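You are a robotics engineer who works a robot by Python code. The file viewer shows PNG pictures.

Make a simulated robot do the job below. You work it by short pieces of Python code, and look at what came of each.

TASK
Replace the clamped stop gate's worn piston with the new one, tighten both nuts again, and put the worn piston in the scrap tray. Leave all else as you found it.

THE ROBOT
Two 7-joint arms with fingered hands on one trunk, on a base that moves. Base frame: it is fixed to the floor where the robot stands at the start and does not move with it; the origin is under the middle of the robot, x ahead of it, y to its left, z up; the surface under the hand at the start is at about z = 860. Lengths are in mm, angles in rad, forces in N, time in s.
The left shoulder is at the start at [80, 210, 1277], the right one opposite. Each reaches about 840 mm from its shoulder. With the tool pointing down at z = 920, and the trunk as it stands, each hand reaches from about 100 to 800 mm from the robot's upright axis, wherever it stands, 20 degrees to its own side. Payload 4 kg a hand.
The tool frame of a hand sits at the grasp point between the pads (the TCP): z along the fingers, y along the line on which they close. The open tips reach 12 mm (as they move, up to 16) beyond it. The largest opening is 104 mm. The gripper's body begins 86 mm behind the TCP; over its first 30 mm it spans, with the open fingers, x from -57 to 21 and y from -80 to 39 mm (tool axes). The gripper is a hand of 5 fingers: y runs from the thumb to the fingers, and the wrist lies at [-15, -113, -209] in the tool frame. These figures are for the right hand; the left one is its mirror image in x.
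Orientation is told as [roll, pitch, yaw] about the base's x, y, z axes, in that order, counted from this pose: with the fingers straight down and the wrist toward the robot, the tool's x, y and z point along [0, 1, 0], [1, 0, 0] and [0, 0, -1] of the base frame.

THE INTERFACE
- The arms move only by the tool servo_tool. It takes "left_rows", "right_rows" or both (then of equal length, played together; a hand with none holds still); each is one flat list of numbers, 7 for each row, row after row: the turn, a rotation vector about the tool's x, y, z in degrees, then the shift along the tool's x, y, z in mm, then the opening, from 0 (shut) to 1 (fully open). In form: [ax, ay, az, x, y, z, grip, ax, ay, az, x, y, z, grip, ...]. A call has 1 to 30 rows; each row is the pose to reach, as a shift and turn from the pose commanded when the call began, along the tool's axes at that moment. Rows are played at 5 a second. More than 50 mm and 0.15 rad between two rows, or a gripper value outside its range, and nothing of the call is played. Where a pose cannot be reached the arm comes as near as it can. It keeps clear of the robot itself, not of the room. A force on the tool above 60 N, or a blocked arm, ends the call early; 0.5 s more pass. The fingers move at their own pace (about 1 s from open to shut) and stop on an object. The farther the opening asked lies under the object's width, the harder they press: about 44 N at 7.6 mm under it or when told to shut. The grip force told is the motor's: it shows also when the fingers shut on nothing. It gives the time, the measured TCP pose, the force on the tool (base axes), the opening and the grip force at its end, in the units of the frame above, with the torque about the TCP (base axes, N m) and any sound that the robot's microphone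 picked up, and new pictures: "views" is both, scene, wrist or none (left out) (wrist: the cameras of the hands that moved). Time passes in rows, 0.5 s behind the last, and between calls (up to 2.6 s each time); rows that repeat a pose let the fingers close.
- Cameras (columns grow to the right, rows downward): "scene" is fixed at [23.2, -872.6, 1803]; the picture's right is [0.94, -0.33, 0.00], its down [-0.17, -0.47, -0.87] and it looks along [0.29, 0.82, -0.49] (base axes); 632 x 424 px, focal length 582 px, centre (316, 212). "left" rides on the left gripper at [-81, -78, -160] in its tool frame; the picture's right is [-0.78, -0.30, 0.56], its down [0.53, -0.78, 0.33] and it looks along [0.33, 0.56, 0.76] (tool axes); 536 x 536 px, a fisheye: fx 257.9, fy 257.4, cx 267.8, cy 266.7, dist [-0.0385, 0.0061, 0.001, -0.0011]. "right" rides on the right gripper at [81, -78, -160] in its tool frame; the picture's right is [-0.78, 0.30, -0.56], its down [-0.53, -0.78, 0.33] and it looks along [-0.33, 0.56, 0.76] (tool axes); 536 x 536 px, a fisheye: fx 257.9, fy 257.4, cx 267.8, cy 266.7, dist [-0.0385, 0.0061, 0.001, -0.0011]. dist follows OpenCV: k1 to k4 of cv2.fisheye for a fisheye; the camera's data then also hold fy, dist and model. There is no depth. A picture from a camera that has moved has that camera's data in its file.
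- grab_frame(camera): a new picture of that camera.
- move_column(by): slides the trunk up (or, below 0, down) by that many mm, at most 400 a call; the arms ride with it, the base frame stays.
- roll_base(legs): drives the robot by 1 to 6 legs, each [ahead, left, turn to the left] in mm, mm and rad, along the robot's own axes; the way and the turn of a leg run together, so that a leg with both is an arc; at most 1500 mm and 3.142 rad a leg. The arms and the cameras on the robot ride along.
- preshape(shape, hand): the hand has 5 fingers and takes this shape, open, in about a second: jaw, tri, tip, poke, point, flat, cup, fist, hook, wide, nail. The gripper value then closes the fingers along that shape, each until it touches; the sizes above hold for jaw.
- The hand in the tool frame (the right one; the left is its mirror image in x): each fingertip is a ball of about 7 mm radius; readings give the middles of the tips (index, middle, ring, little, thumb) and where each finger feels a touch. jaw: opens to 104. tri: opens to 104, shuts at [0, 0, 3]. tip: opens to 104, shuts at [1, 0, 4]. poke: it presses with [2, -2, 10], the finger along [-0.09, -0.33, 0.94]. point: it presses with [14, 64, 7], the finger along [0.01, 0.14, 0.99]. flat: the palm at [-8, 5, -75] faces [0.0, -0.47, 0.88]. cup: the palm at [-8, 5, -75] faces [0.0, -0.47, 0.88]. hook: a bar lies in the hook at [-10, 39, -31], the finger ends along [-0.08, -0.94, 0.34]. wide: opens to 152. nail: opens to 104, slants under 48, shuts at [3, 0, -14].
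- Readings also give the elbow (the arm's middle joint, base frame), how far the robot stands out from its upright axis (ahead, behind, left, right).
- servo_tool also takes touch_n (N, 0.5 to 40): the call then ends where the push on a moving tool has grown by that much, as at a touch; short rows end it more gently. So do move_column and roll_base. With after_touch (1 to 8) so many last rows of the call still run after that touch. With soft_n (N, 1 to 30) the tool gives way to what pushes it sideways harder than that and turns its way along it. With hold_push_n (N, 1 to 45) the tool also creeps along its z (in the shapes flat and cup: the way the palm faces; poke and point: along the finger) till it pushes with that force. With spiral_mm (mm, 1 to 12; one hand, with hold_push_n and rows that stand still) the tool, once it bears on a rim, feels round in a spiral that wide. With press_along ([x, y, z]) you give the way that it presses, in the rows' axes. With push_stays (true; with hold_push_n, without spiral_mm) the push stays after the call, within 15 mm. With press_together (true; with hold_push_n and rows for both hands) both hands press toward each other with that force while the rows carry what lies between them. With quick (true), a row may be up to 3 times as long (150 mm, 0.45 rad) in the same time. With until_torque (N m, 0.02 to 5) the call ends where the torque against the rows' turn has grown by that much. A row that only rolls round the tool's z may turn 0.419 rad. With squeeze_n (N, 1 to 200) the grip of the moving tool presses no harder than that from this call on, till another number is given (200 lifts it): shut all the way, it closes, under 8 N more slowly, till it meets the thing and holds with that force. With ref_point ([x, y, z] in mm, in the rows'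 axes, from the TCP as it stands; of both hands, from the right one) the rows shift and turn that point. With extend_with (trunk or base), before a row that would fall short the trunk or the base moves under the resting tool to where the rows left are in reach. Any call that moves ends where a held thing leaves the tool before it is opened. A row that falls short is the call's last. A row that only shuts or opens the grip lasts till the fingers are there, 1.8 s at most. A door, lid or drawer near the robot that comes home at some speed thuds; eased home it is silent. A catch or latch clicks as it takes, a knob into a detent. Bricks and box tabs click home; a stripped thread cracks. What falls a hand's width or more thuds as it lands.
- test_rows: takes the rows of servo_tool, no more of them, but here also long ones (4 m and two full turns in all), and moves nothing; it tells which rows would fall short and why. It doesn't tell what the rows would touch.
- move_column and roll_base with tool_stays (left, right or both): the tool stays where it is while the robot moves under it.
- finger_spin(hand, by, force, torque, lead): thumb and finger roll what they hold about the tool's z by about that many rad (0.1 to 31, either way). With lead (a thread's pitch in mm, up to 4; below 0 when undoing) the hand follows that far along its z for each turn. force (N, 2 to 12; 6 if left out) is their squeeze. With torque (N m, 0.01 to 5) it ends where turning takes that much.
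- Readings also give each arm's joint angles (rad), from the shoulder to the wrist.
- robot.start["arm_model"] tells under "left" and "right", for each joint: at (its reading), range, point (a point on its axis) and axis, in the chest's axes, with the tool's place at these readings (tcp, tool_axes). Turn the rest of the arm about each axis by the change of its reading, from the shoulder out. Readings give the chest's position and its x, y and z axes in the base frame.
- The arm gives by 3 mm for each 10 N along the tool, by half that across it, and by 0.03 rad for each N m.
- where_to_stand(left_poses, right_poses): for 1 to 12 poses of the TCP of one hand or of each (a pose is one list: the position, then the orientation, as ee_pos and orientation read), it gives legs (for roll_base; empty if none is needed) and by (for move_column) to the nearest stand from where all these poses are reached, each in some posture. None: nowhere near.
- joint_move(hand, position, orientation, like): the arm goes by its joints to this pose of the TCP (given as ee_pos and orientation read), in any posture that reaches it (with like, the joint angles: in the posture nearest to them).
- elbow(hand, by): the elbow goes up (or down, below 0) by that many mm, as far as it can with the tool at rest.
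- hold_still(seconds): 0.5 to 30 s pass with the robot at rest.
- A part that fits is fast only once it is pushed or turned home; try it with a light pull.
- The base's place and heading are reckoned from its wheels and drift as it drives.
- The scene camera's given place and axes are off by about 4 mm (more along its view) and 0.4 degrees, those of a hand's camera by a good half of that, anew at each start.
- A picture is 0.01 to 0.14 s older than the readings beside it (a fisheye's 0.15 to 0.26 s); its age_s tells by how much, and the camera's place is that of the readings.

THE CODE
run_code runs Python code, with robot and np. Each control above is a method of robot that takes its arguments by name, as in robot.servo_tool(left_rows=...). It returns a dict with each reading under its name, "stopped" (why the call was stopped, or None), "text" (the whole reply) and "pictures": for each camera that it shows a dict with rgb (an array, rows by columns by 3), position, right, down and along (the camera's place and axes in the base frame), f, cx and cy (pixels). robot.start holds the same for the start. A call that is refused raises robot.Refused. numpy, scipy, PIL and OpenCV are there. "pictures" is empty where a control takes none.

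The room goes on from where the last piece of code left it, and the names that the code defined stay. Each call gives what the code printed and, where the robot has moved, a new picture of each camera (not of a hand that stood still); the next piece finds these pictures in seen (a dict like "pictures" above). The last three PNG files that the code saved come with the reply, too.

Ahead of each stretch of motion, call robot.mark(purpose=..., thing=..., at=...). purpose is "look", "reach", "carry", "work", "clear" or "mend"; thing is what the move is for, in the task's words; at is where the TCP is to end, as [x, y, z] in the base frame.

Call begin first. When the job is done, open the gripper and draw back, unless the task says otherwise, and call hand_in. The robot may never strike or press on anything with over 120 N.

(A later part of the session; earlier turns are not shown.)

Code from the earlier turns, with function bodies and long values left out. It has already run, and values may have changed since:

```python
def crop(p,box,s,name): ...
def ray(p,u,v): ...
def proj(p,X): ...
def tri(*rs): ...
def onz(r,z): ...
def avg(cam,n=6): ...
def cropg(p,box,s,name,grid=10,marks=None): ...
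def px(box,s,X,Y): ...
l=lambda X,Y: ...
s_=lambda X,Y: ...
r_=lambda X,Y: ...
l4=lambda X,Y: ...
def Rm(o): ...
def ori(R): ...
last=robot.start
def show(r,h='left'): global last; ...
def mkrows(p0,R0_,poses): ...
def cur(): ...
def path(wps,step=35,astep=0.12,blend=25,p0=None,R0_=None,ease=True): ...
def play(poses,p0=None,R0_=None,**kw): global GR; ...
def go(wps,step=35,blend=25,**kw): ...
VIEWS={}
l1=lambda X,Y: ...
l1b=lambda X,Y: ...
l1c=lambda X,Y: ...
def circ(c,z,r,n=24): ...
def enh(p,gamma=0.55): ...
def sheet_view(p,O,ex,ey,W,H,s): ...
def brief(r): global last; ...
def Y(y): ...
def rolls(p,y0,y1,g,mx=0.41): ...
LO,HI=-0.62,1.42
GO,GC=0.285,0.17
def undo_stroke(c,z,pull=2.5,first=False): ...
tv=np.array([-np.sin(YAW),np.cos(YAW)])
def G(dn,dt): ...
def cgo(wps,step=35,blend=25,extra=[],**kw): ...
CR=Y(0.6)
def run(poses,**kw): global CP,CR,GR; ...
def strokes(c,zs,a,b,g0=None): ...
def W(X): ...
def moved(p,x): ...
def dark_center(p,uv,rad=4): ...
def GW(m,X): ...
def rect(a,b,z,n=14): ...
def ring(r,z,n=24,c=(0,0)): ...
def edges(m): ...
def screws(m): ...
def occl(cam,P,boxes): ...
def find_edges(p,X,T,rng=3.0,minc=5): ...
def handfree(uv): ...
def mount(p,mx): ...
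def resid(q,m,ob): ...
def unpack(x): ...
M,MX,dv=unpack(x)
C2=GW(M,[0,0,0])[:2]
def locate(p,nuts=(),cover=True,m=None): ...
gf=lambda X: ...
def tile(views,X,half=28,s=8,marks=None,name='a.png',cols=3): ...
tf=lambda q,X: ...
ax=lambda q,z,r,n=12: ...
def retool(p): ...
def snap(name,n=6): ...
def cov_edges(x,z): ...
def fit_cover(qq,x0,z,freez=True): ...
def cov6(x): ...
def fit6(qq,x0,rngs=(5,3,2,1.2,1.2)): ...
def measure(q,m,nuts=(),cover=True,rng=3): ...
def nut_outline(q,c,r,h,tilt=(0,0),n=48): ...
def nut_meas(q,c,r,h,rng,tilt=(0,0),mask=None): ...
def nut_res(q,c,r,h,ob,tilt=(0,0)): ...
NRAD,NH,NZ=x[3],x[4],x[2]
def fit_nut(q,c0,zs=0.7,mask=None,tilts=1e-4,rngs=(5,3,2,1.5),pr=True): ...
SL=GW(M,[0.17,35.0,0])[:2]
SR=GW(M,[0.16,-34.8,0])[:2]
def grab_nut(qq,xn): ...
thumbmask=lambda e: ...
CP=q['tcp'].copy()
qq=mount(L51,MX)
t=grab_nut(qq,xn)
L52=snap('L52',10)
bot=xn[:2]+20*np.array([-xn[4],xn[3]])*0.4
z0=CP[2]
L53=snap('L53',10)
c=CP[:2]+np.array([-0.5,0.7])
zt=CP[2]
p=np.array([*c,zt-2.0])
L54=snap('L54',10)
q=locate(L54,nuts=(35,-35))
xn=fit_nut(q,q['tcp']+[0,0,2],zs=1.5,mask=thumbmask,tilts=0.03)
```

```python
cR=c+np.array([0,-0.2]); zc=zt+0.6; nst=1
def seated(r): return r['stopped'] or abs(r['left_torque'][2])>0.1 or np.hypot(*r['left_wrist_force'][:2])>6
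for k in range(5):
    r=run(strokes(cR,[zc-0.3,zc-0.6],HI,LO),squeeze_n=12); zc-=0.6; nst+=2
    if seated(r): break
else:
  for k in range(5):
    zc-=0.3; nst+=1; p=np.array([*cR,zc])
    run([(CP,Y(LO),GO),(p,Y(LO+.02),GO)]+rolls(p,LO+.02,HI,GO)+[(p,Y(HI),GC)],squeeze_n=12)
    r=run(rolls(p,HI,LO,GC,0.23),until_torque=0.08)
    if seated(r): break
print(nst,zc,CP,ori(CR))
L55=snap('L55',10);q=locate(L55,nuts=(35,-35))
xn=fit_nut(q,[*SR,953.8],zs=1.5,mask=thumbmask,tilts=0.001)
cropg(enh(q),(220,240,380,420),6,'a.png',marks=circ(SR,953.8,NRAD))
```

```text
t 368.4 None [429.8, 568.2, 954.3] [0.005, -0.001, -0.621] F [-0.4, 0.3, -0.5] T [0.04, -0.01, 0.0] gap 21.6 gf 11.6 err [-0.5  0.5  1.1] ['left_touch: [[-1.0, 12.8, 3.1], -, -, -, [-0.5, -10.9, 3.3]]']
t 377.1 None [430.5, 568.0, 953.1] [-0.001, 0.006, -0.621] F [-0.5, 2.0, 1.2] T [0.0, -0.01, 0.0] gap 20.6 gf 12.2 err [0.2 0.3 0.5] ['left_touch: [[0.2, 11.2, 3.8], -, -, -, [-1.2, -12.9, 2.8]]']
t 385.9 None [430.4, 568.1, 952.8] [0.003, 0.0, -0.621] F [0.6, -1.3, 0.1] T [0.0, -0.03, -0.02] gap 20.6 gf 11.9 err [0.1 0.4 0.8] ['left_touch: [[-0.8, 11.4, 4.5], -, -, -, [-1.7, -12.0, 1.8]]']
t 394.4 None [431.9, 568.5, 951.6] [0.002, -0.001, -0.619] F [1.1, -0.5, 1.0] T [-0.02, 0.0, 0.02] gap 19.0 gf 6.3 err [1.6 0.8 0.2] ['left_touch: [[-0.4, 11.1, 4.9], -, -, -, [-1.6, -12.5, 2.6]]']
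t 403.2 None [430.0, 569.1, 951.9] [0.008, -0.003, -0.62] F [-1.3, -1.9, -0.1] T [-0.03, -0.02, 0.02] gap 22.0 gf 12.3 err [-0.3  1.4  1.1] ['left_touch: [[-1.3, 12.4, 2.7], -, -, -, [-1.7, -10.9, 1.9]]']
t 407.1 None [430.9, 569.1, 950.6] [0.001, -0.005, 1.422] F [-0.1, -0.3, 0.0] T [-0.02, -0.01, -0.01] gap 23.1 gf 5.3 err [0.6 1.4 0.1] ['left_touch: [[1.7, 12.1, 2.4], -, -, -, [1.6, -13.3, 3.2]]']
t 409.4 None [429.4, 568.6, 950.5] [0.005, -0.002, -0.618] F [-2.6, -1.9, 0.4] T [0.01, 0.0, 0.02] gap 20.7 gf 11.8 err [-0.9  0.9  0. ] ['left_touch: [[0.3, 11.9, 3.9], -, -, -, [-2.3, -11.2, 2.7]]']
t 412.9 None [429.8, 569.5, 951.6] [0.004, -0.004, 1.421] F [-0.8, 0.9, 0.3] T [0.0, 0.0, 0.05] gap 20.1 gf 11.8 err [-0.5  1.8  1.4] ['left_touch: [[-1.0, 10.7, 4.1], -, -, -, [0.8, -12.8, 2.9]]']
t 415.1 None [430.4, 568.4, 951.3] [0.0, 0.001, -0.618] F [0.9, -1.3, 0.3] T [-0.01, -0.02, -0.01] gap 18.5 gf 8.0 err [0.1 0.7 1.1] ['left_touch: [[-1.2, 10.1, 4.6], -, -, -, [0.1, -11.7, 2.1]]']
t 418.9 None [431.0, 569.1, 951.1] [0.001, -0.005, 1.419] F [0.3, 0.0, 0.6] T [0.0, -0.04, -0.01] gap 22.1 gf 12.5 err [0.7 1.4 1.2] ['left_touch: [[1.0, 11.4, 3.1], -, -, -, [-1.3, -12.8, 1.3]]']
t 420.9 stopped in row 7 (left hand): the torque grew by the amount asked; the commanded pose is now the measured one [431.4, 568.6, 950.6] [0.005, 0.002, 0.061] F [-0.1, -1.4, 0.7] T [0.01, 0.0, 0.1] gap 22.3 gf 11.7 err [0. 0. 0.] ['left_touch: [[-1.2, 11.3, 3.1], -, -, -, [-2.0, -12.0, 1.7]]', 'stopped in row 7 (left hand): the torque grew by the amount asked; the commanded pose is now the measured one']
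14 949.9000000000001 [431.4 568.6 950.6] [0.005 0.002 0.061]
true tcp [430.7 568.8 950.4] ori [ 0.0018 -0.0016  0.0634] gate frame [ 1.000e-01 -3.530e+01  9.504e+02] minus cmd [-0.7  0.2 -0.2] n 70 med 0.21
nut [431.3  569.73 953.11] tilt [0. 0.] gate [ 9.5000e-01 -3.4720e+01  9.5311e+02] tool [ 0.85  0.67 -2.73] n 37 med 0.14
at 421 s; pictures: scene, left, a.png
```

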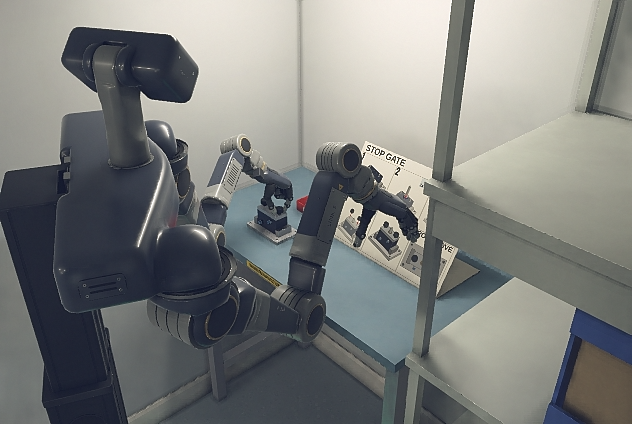

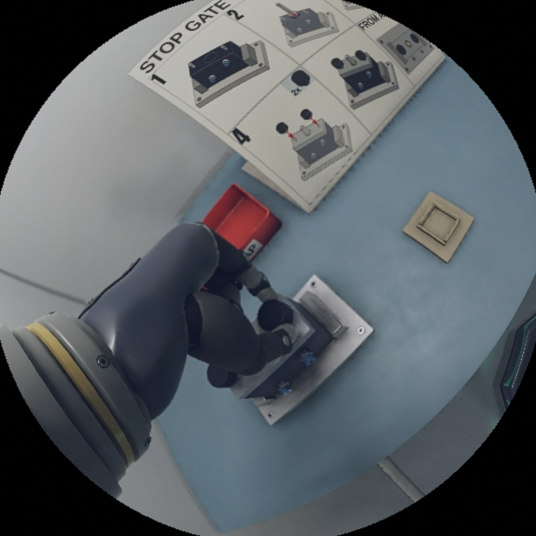

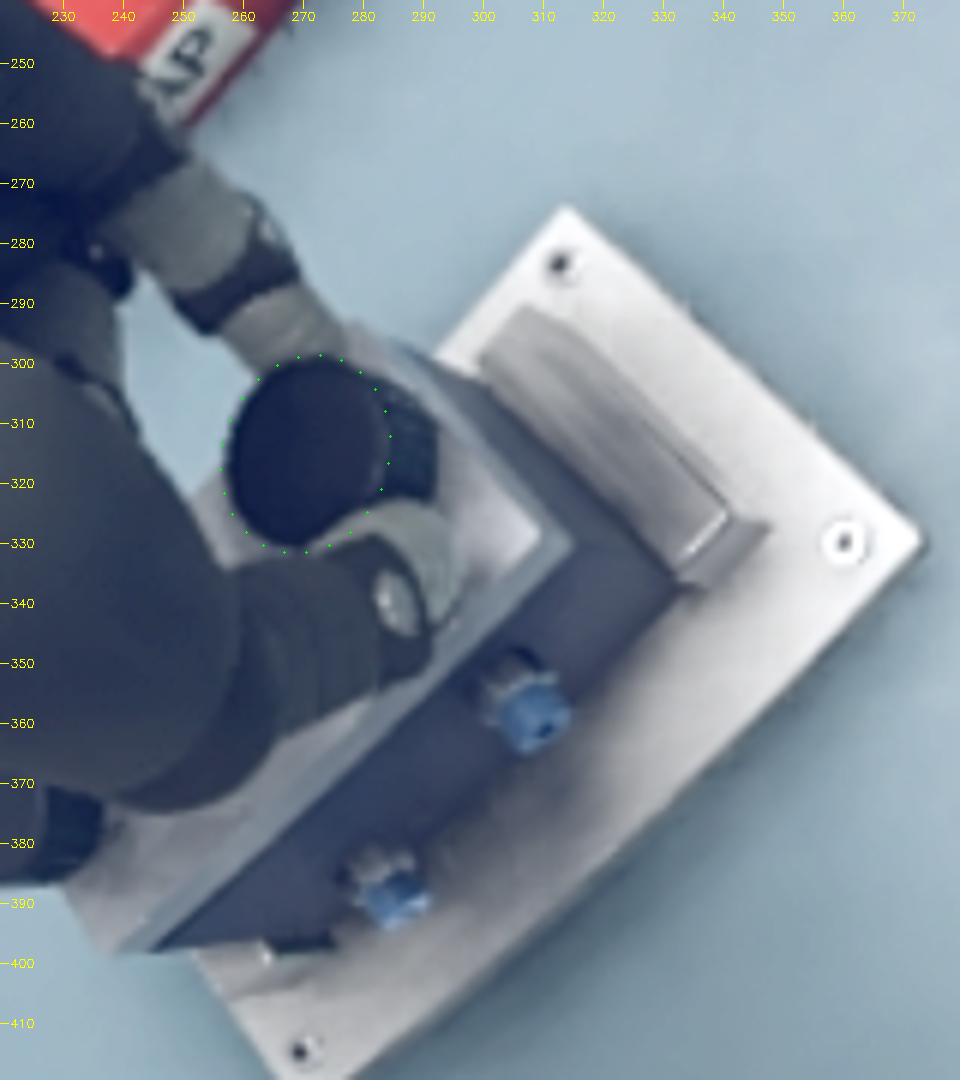

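```python
robot.mark(purpose='clear',thing='right nut',at=[*SR,976])
CP=q['tcp'].copy();CR=Y(0.062);p=CP.copy()
run([(p,CR,0.34),(p+[0,0,8],Y(0.17),0.4),(p+[0,0,18],Y(0.31),0.5),(p+[0,0,25],Y(0.45),0.6)])
robot.mark(purpose='reach',thing='right nut',at=[*SR,951])
r=show(robot.preshape(shape='tri',hand='left'));GR=1.0
def about(S,y,z,off=(0.4,2.0)): 
    R=Y(y); return np.r_[S,z]-R@np.array([*off,0])
YS=0.7
run([(about(SR,0.55,974),Y(0.55),0.7),(about(SR,0.65,969),Y(0.65),0.48),(about(SR,YS,961),Y(YS),0.38),(about(SR,YS,954),Y(YS),0.35),(about(SR,YS,951),Y(YS),0.34)])
print(last['left_fingertips'])
L56=snap('L56',10);q=locate(L56,nuts=(35,-35))
xn=fit_nut(q,[*SR,953.8],zs=.3,mask=thumbmask,tilts=0.001)
cropg(enh(q),(220,240,380,420),6,'a.png',marks=circ(SR,953.8,NRAD))
```

```text
t 422.9 None [431.7, 567.5, 976.5] [0.006, 0.0, 0.447] F [-0.9, -0.1, -0.4] T [0.0, -0.01, 0.02] gap 60.8 gf 0.1 err [ 1.  -1.3  1.1] []
t 423.8 stop None | pos [431.5, 567.6, 976.1] ori [0.005, -0.002, 0.443] F [-0.5, -0.2, 0.0] T [0.0, 0.0, -0.02] gap 92.5 gf 0.0
t 425.4 None [429.2, 568.2, 951.7] [0.003, 0.001, 0.696] F [-0.1, 0.4, 1.1] T [0.0, 0.0, 0.01] gap 38.7 gf 8.6 err [-0.1  0.4  0.7] []
[[-8.9, 24.1, 3.2], [9.0, 26.1, 3.0], [24.8, -7.7, -56.1], [36.2, -8.4, -62.3], [0.3, -25.6, 2.7]]
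true tcp [430.1 567.5 952. ] ori [ 2.500e-03 -4.000e-04  6.955e-01] gate frame [ -1.  -36.3 952. ] minus cmd [ 0.7 -0.2  1. ] n 47 med 0.12
nut [430.96 569.66 953.84] tilt [ 0. -0.] gate [ 6.1000e-01 -3.4650e+01  9.5384e+02] tool [ 1.07  2.05 -1.81] n 32 med 0.09
at 425 s; pictures: scene, left, a.png
```

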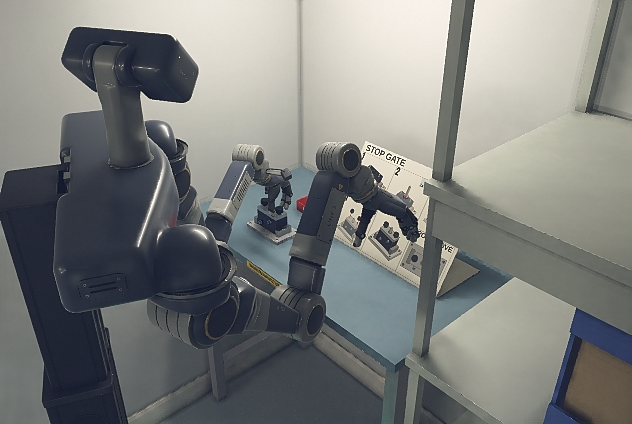

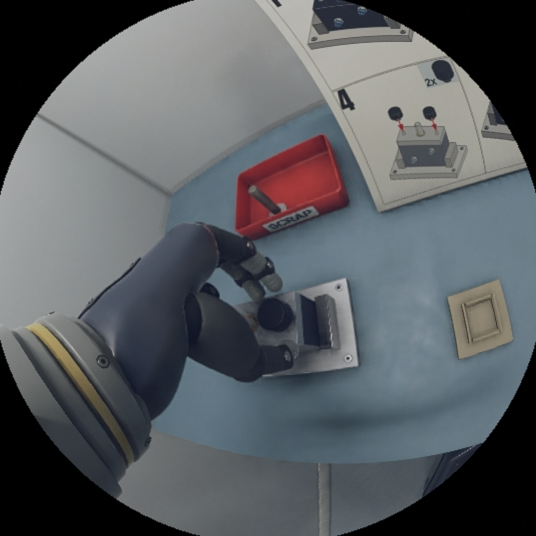

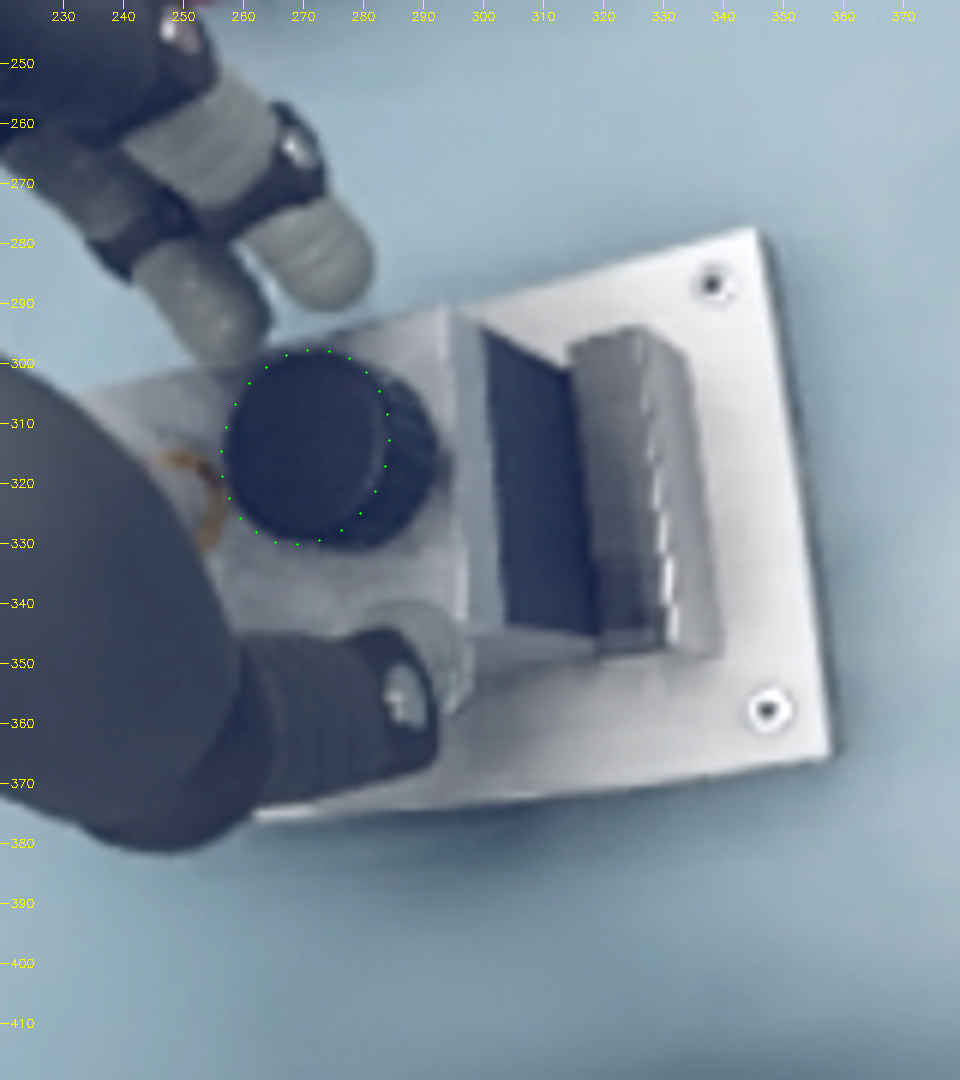

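```python
robot.mark(purpose='work',thing='right nut',at=[*SR,950])
CP=q['tcp'].copy()
p=about(SR+[0.1,0.2],YS,950.7)
r=run([(p,Y(YS),0.28),(p,Y(YS),0.08),(p,Y(YS),0.08)],squeeze_n=30)
T0=r['left_torque'][2];print(r['left_fingertips'])
r=run([(about(SR+[0.1,0.2],YS-a,950.7),Y(YS-a),0.08) for a in np.arange(1,13)*0.05],until_torque=0.28)
print(r['left_fingertips'])
L57=snap('L57',10)
cropg(enh(L57),(220,240,380,420),6,'a.png')
```

```text
t 426.9 None [429.5, 566.7, 950.3] [0.001, 0.001, 0.696] F [-0.88, -2.76, 0.08] T [0.02, -0.02, 0.03] gap 18.6 gf 30.1 err [ 0.1 -1.3 -0.4] ['left_touch: [[-7.2, 10.7, 3.1], [8.2, 12.8, 2.5], -, -, [-0.2, -10.5, 1.6]]']
[[-8.7, 15.3, 3.0], [9.9, 14.7, 2.2], [24.6, -8.1, -61.9], [35.4, -6.8, -68.8], [-2.0, -14.4, 2.4]]
t 429.7 None [427.5, 568.1, 949.6] [0.005, 0.001, 0.099] F [-0.3, -4.5, -0.6] T [0.01, -0.04, 0.17] gap 17.8 gf 30.0 err [-1.3 -0.9 -1.1] ['left_touch: [[-5.7, 13.1, 3.8], [8.5, 11.5, 2.8], -, -, [-1.2, -10.6, 2.6]]']
[[-6.5, 15.9, 2.6], [9.9, 14.7, 2.2], [24.6, -4.1, -66.2], [37.5, -4.6, -70.2], [-2.8, -14.6, 2.4]]
at 430 s; pictures: scene, left, a.png
```

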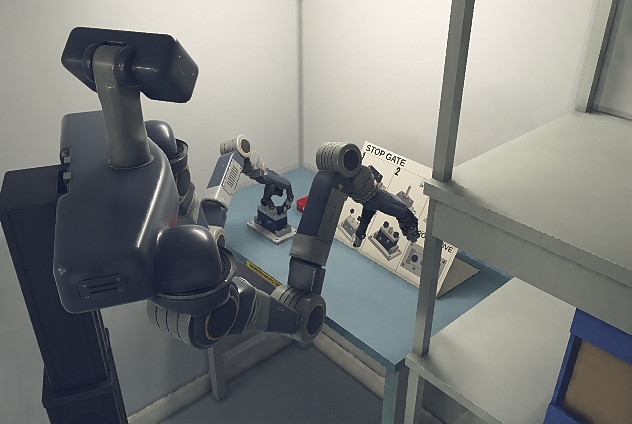

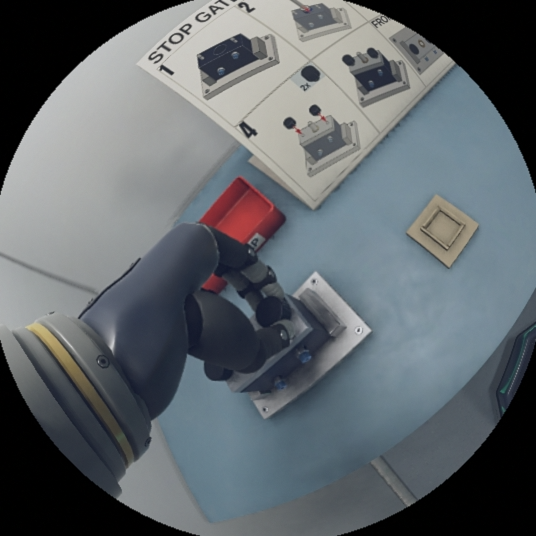

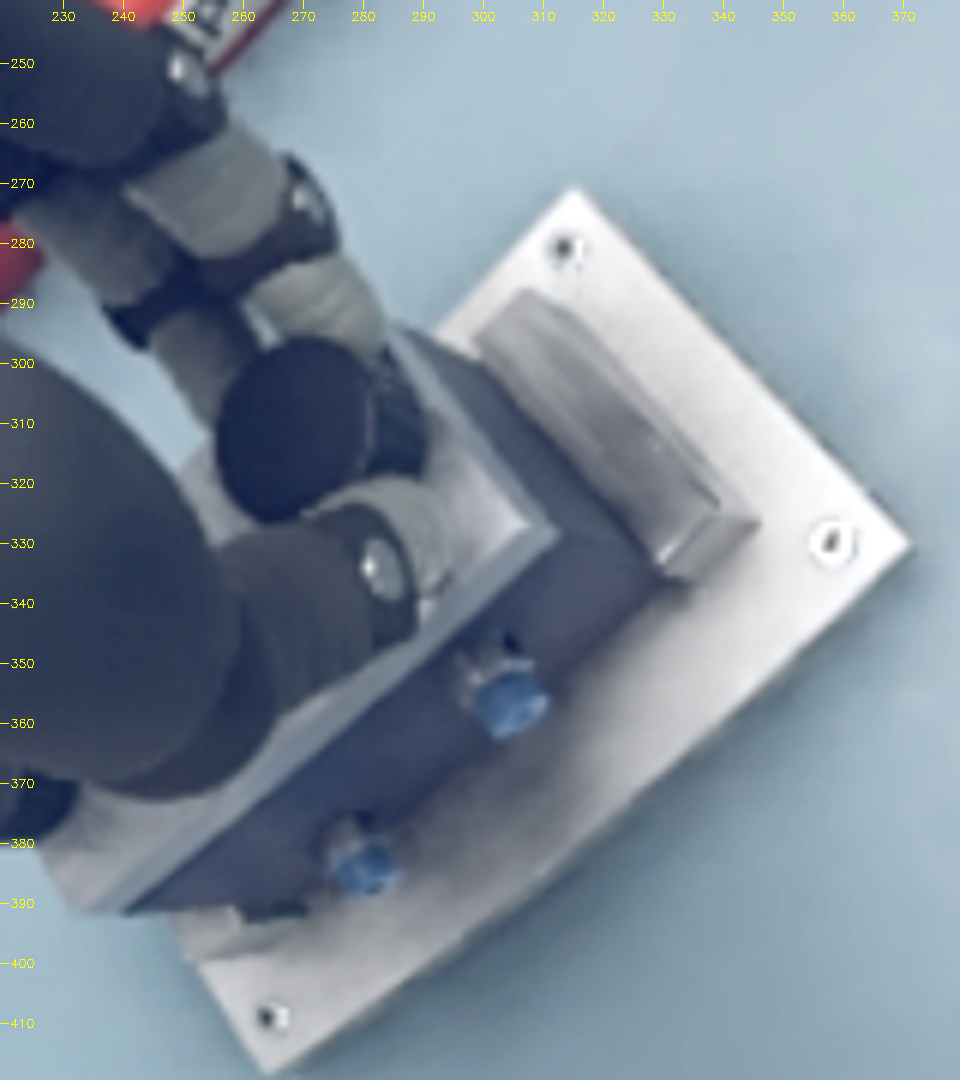

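```python
y0=ori(CR)[2]
r=run([(about(SR+[0.1,0.0],y0-a,950.7),Y(y0-a),0.08) for a in np.arange(1,9)*0.05],until_torque=0.09)
print(r['left_fingertips']);print([l for l in r['text'].split('\n') if 'sound' in l or 'hear' in l])
L58=snap('L58',10)
cropg(enh(L58),(240,280,320,350),12,'a.png');cropg(enh(L57),(240,280,320,350),12,'b.png')
```

```text
t 431.7 None [435.5, 572.4, 953.8] [0.018, -0.003, -0.307] F [14.9, 6.5, 2.1] T [0.0, -0.01, 0.01] gap 5.9 gf 2.8 err [6.8 2.8 3.1] ['left_touch: [[-9.6, 8.8, 4.9], -, -, -, [6.3, 3.8, -1.5]]']
[[-9.7, 14.5, 4.5], [8.1, 11.6, 2.8], [25.8, -4.6, -65.4], [37.5, -4.6, -70.2], [10.4, 5.9, -2.8]]
[]
at 432 s; pictures: scene, left, a.png, b.png
```

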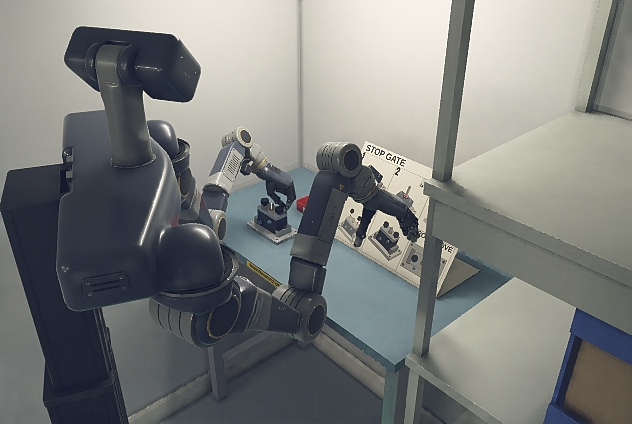

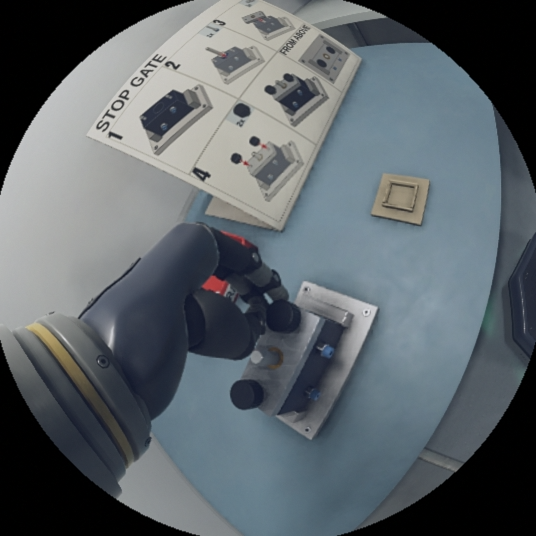

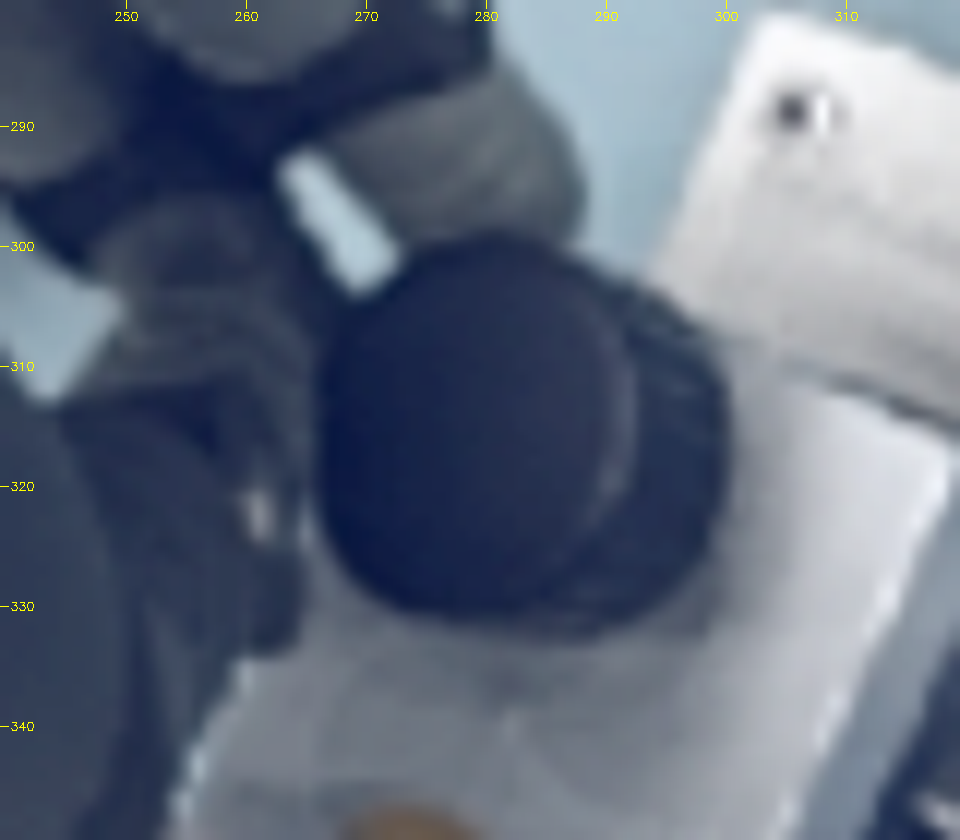

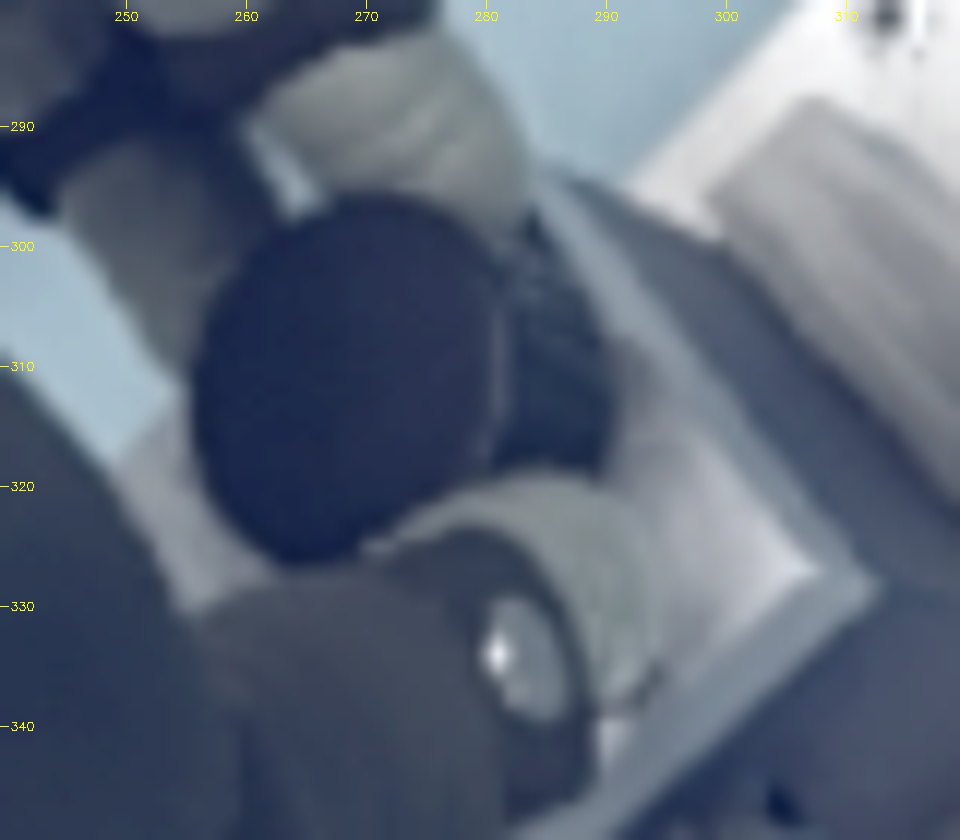

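```python
robot.mark(purpose='mend',thing='right nut',at=[*SR,949.5])
y0=ori(CR)[2]; p=CP.copy()
r=run([(p+[3,1,6],Y(y0),0.08),(p+[3,1,14],Y(y0),0.08),(p+[2,0.5,21],Y(y0),0.12),(p+[0,0,23],Y(y0+0.13),0.36)],squeeze_n=12)
print(r['left_fingertips'])
p=CP.copy();y0=ori(CR)[2]
r=run(rolls(p,y0,0.55,0.38,0.3)+[(about(SR,0.65,967),Y(0.65),0.37),(about(SR,YS,958),Y(YS),0.35),(about(SR,YS,952),Y(YS),0.34),(about(SR,YS,949.5),Y(YS),0.34)])
print(r['left_fingertips'],r['robot x, y, heading'])
L59=snap('L59',10);q=locate(L59,nuts=(35,-35))
xn=fit_nut(q,[*SR,953.8],zs=1.5,mask=thumbmask,tilts=0.001)
cropg(enh(q),(220,240,380,420),6,'a.png',marks=circ(SR,953.8,NRAD))
```

```text
t 433.0 None [428.0, 568.9, 972.8] [0.002, 0.001, -0.176] F [0.1, -0.1, 0.3] T [0.01, -0.03, -0.02] gap 34.0 gf 0.1 err [-0.7 -0.7 -0.9] []
[[-9.8, 25.8, 3.8], [9.6, 26.1, 4.6], [25.4, -6.7, -55.4], [35.7, -7.8, -61.8], [-0.3, -25.7, 2.7]]
t 434.8 None [429.2, 566.7, 947.8] [0.004, -0.001, 0.695] F [0.7, 0.4, 0.4] T [0.0, 0.04, -0.02] gap 36.6 gf 0.0 err [-0.1 -1.1 -1.7] []
[[-8.8, 24.6, 3.3], [8.9, 24.6, 2.7], [25.4, -6.7, -55.4], [35.1, -8.7, -61.3], [-0.3, -25.7, 2.7]] [-2.5, -1.0, -0.001]
true tcp [429.4 567.7 949. ] ori [ 0.0027 -0.0061  0.6951] gate frame [ -1.6 -35.9 949. ] minus cmd [ 0.1 -0.1 -0.5] n 47 med 0.11
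nut [430.65 569.67 953.38] tilt [ 0. -0.] gate [ 3.3000e-01 -3.4530e+01  9.5338e+02] tool [ 0.72  2.24 -4.33] n 35 med 0.1
at 435 s; pictures: scene, left, a.png
```

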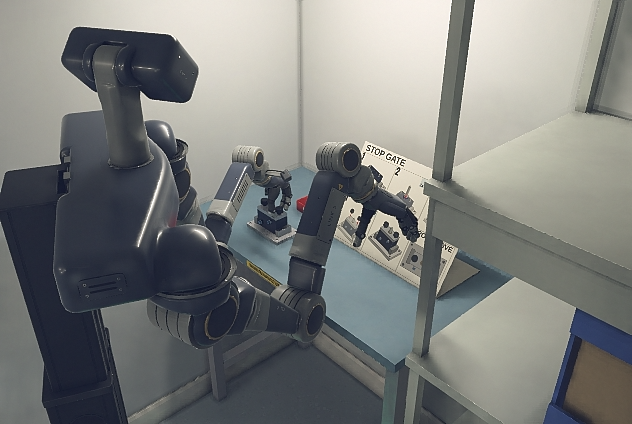

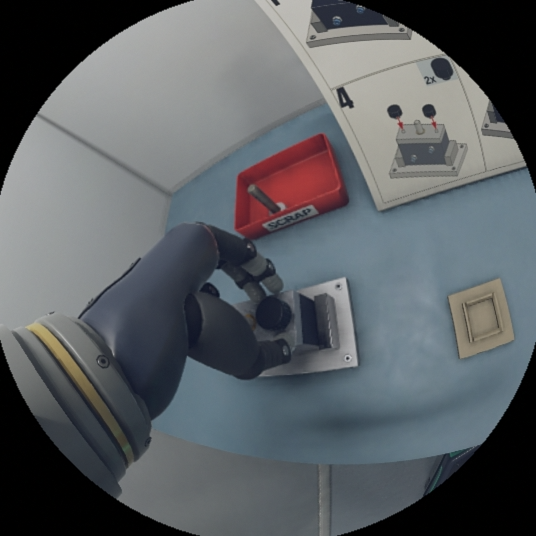

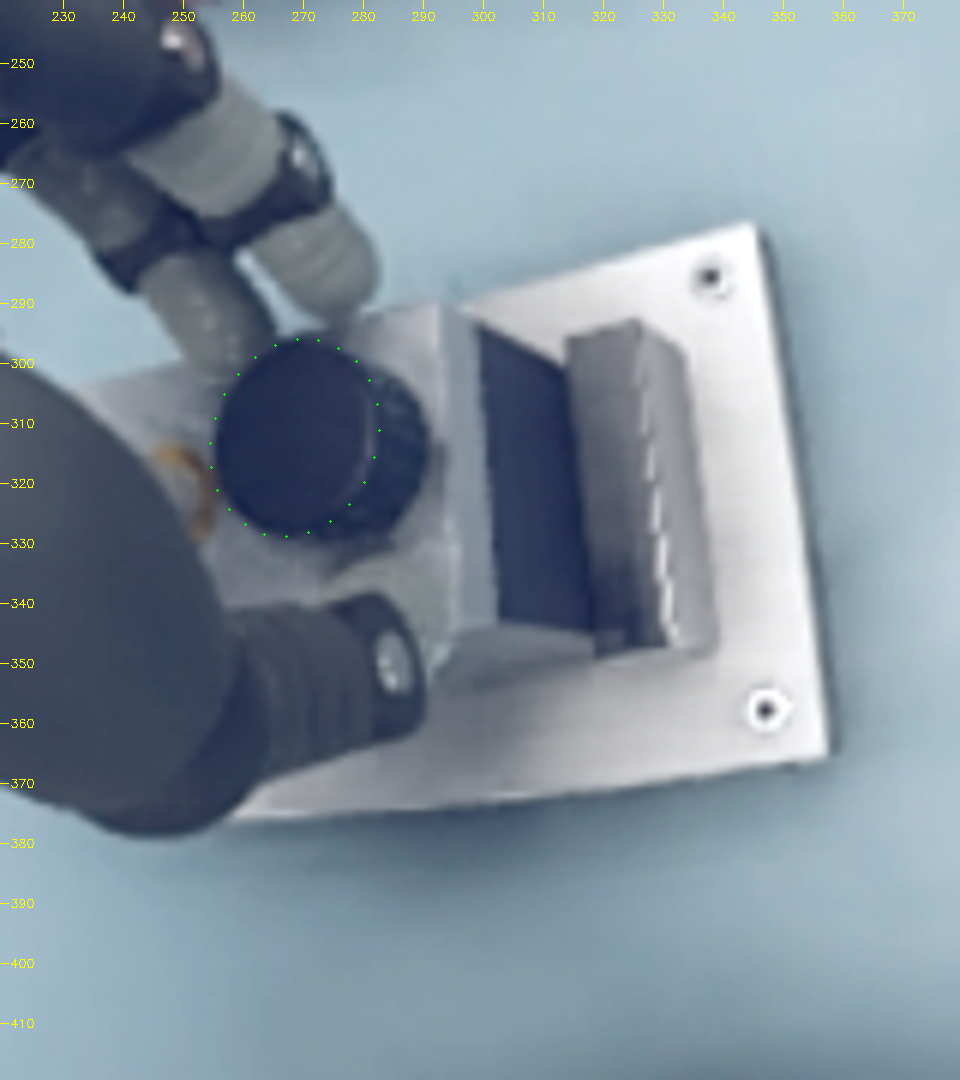

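```python
robot.mark(purpose='work',thing='right nut',at=[*SR,949.5])
cS=SR+[0,-0.3]; zS=949.8
p=about(cS,YS,zS)
r=run([(p,Y(YS),0.28),(p,Y(YS),0.1),(p,Y(YS),0.1)],squeeze_n=22)
print(r['left_fingertips'])
a0=0
for k in range(3):
    r=run([(about(cS,YS-a,zS),Y(YS-a),0.1) for a in a0+np.array([.05,.1,.15])],until_torque=0.22); a0+=.15
    print(r['left_fingertips'])
    snap('T%d'%k,8)
    if r['stopped'] or r['left_torque'][2]>0.19 or np.hypot(*r['left_wrist_force'][:2])>7: break
cropg(enh(VIEWS['T%d'%k]),(230,260,330,360),9,'a.png')
```

```text
t 436.7 None [429.1, 566.8, 947.9] [0.004, -0.001, 0.693] F [-0.75, -0.04, -0.18] T [0.01, 0.0, 0.01] gap 19.8 gf 19.0 err [-0.2 -0.7 -1.9] ['left_touch: [[-5.9, 13.0, 3.9], [5.6, 12.2, 2.9], -, -, [-1.1, -9.8, 2.1]]']
[[-7.9, 17.4, 4.2], [8.6, 15.6, 3.3], [24.3, -7.3, -63.8], [35.9, -7.2, -68.7], [-0.8, -15.1, 2.0]]
t 437.9 None [428.9, 566.7, 949.8] [0.005, 0.002, 0.543] F [-1.2, 2.6, 0.3] T [0.01, 0.01, 0.06] gap 17.8 gf 22.1 err [-0.2 -1.   0. ] ['left_touch: [[-5.9, 12.6, 4.3], [6.6, 11.7, 2.9], -, -, [-1.9, -10.1, 2.3]]']
[[-9.5, 16.1, 3.7], [8.6, 15.6, 3.3], [25.8, -5.6, -65.5], [36.6, -5.2, -69.5], [-1.6, -15.4, 1.2]]
t 438.8 None [427.5, 568.4, 949.0] [0.005, 0.0, 0.397] F [-1.1, 2.2, 0.2] T [0.01, 0.02, 0.2] gap 18.0 gf 21.9 err [-1.4  0.5 -0.8] ['left_touch: [[-5.4, 13.4, 4.5], [5.8, 12.8, 3.1], -, -, [-2.8, -8.8, 1.8]]']
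[[-9.5, 16.1, 3.7], [8.4, 13.7, 3.2], [25.8, -5.6, -65.5], [36.6, -5.2, -69.5], [-3.6, -15.4, 2.4]]
at 439 s; pictures: scene, left, a.png
```

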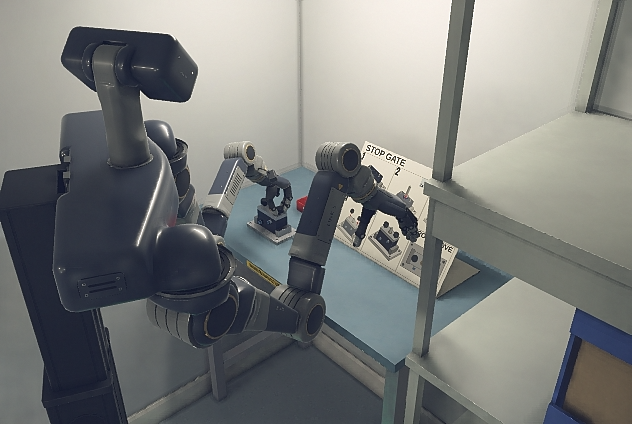

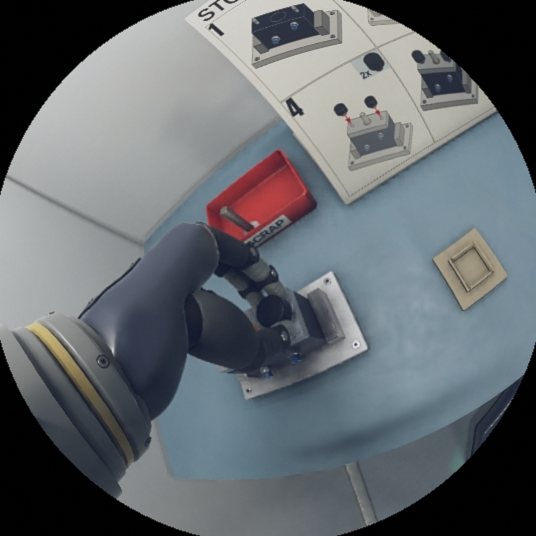

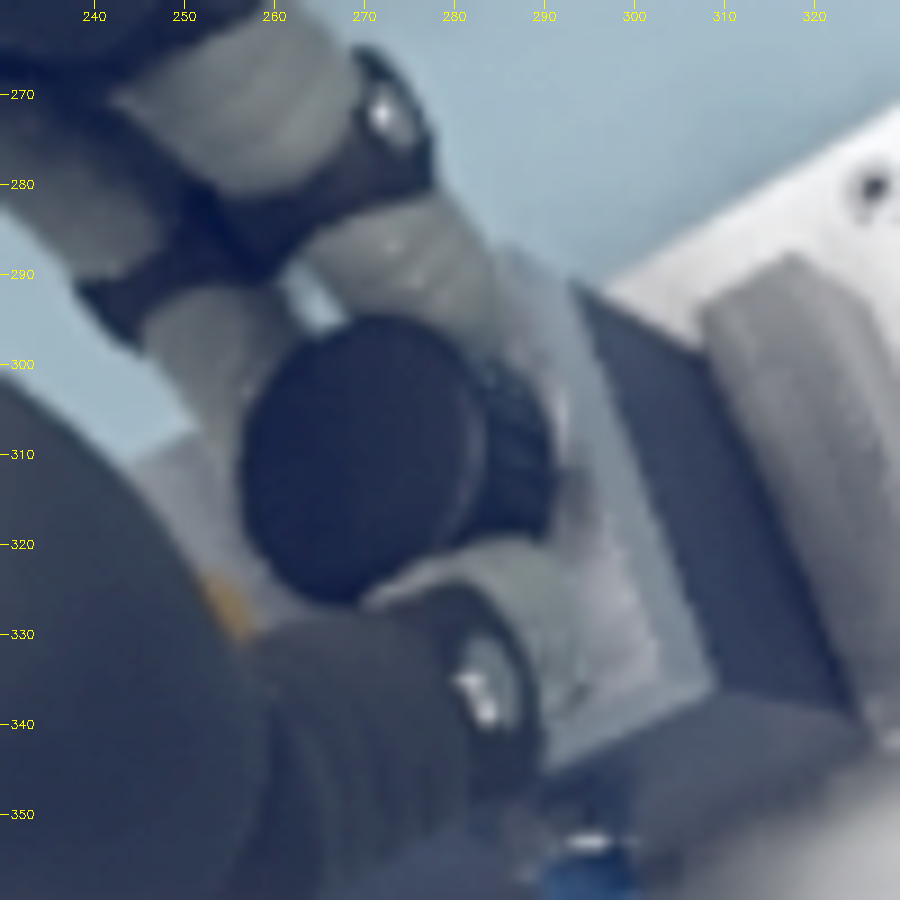

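```python
robot.mark(purpose='clear',thing='right nut',at=[*SR,975])
p=CP.copy()
run([(p,CR,0.34),(p+[0,0,10],CR,0.35),(p+[0,0,24],Y(0.45),0.35)])
robot.mark(purpose='reach',thing='left nut',at=[*SL,949.5])
cgo([((*(C2-15*tv),981),Y(0.5),0.35),((*about(SL,YS,0)[:2],980),Y(0.66),0.35),(about(SL,YS,949.8),Y(YS),0.34)],step=22,blend=18)
L60=snap('L60',10);q=locate(L60,nuts=(35,-35))
xn=fit_nut(q,[*SL,953.8],zs=1.5,mask=thumbmask,tilts=0.001);fit_nut(q,[*SR,953.8],zs=1.5,tilts=0.001)
cropg(enh(q),(220,240,410,400),6,'a.png',marks=circ(SL,953.8,NRAD)+circ(SR,953.8,NRAD))
```

```text
t 440.7 None [429.2, 568.5, 974.1] [-0.002, 0.004, 0.445] F [0.0, -0.4, -0.3] T [-0.02, 0.0, -0.02] gap 37.2 gf 0.0 err [0.3 0.6 0.3] []
t 442.4 None [403.6, 633.4, 949.6] [0.001, 0.0, 0.692] F [-0.4, 0.4, -0.1] T [-0.03, -0.03, 0.01] gap 37.2 gf 0.2 err [ 0.8  1.1 -0.2] []
true tcp [402.4 632.2 949.1] ori [-3.000e-04  1.600e-03  6.955e-01] gate frame [ -2.1  34.1 949.1] minus cmd [-0.4 -0.1 -0.7] n 70 med 0.14
nut [403.88 634.47 953.21] tilt [ 0. -0.] gate [2.0000e-01 3.5590e+01 9.5321e+02] tool [ 0.75  2.59 -4.12] n 37 med 0.1
nut [430.55 569.46 953.26] tilt [0. 0.] gate [ 1.6000e-01 -3.4680e+01  9.5326e+02] tool [-66.25 -18.58  -4.11] n 48 med 0.12
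at 442 s; pictures: scene, left, a.png
```

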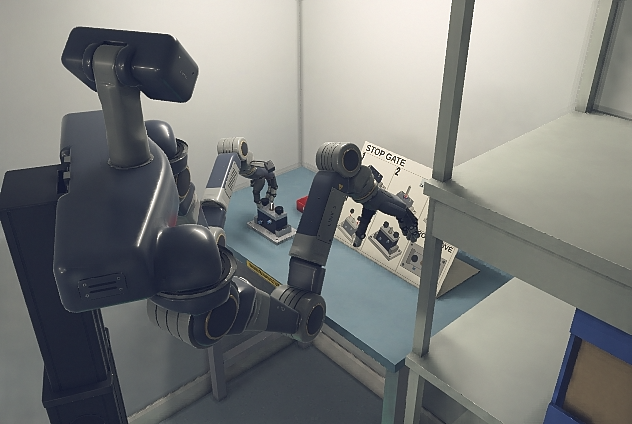

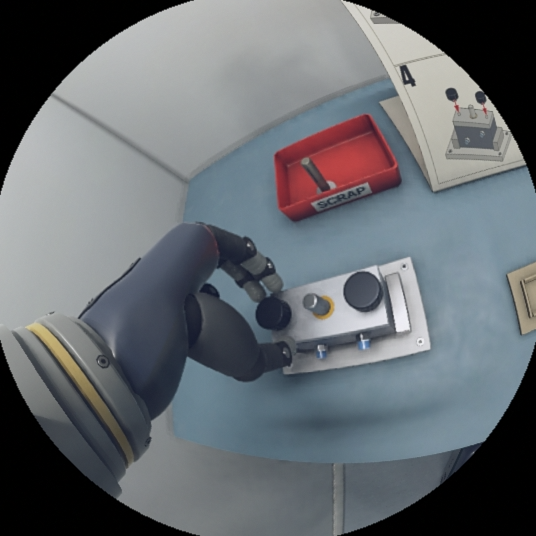

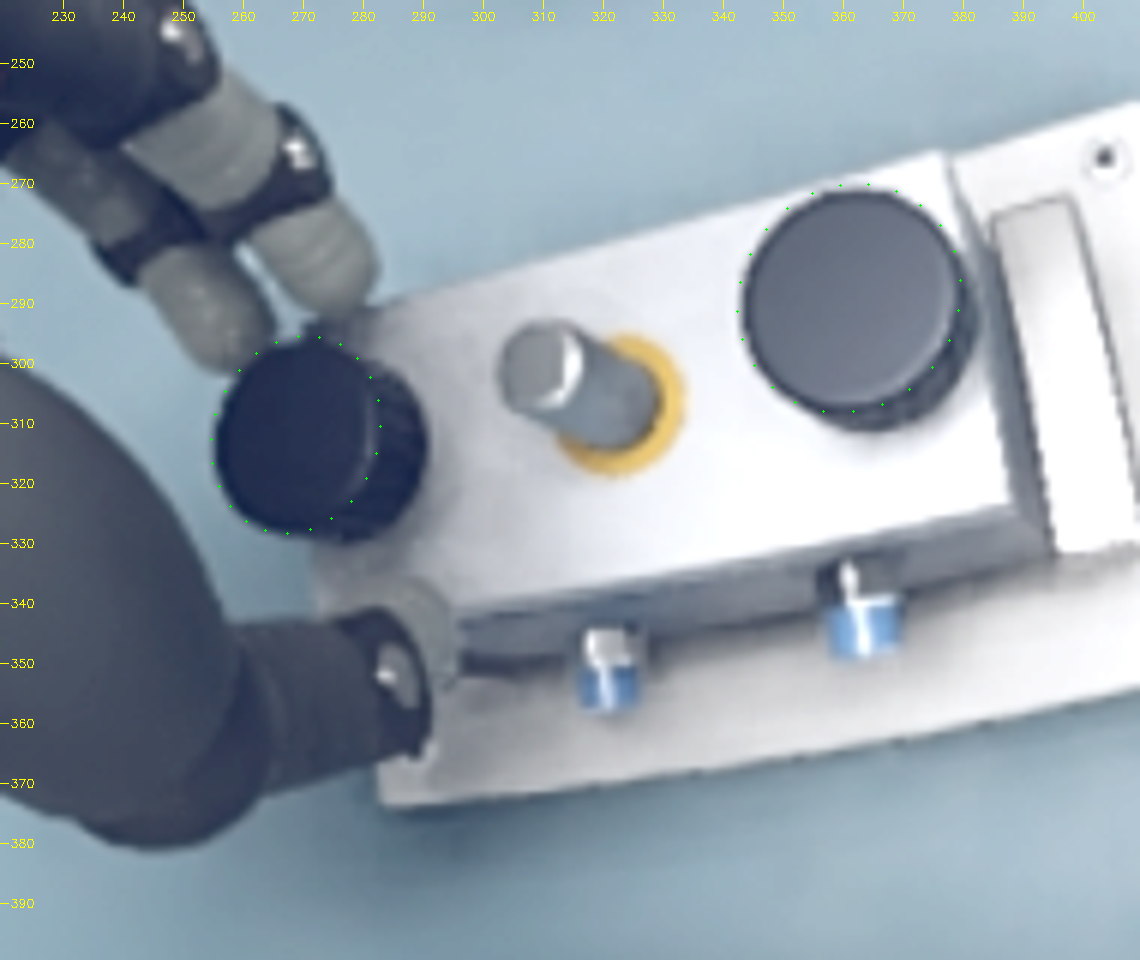

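```python
robot.mark(purpose='work',thing='left nut',at=[*SL,949.5])
cS=SL+[0.1,0.3]; zS=949.8
p=about(cS,YS,zS)
r=run([(p,Y(YS),0.28),(p,Y(YS),0.1),(p,Y(YS),0.1)],squeeze_n=22)
r=run([(about(cS,YS-a,zS),Y(YS-a),0.1) for a in np.arange(1,7)*.05],until_torque=0.21)
print(r['left_fingertips'])
L61=snap('L61',8)
cropg(enh(L61),(230,260,330,360),9,'a.png')
```

```text
t 444.6 None [403.8, 633.1, 949.8] [0.001, 0.0, 0.692] F [-0.77, -1.08, 0.07] T [0.02, -0.02, 0.05] gap 20.3 gf 15.8 err [0.9 0.5 0. ] ['left_touch: [[-5.9, 11.0, 2.5], [7.1, 11.0, 3.5], -, -, [0.2, -10.8, 1.9]]']
t 446.6 None [403.5, 633.8, 949.9] [0.003, 0.001, 0.4] F [-2.9, 0.1, 0.7] T [-0.03, 0.02, 0.14] gap 18.2 gf 22.0 err [1.  0.7 0.1] ['left_touch: [[-7.7, 12.0, 2.7], [7.9, 10.4, 2.6], -, -, [-2.4, -10.7, 2.2]]']
[[-8.4, 16.1, 2.6], [8.5, 14.9, 2.4], [24.8, -3.8, -65.0], [36.4, -4.2, -71.4], [-3.3, -16.5, 2.1]]
at 447 s; pictures: scene, left, a.png
```

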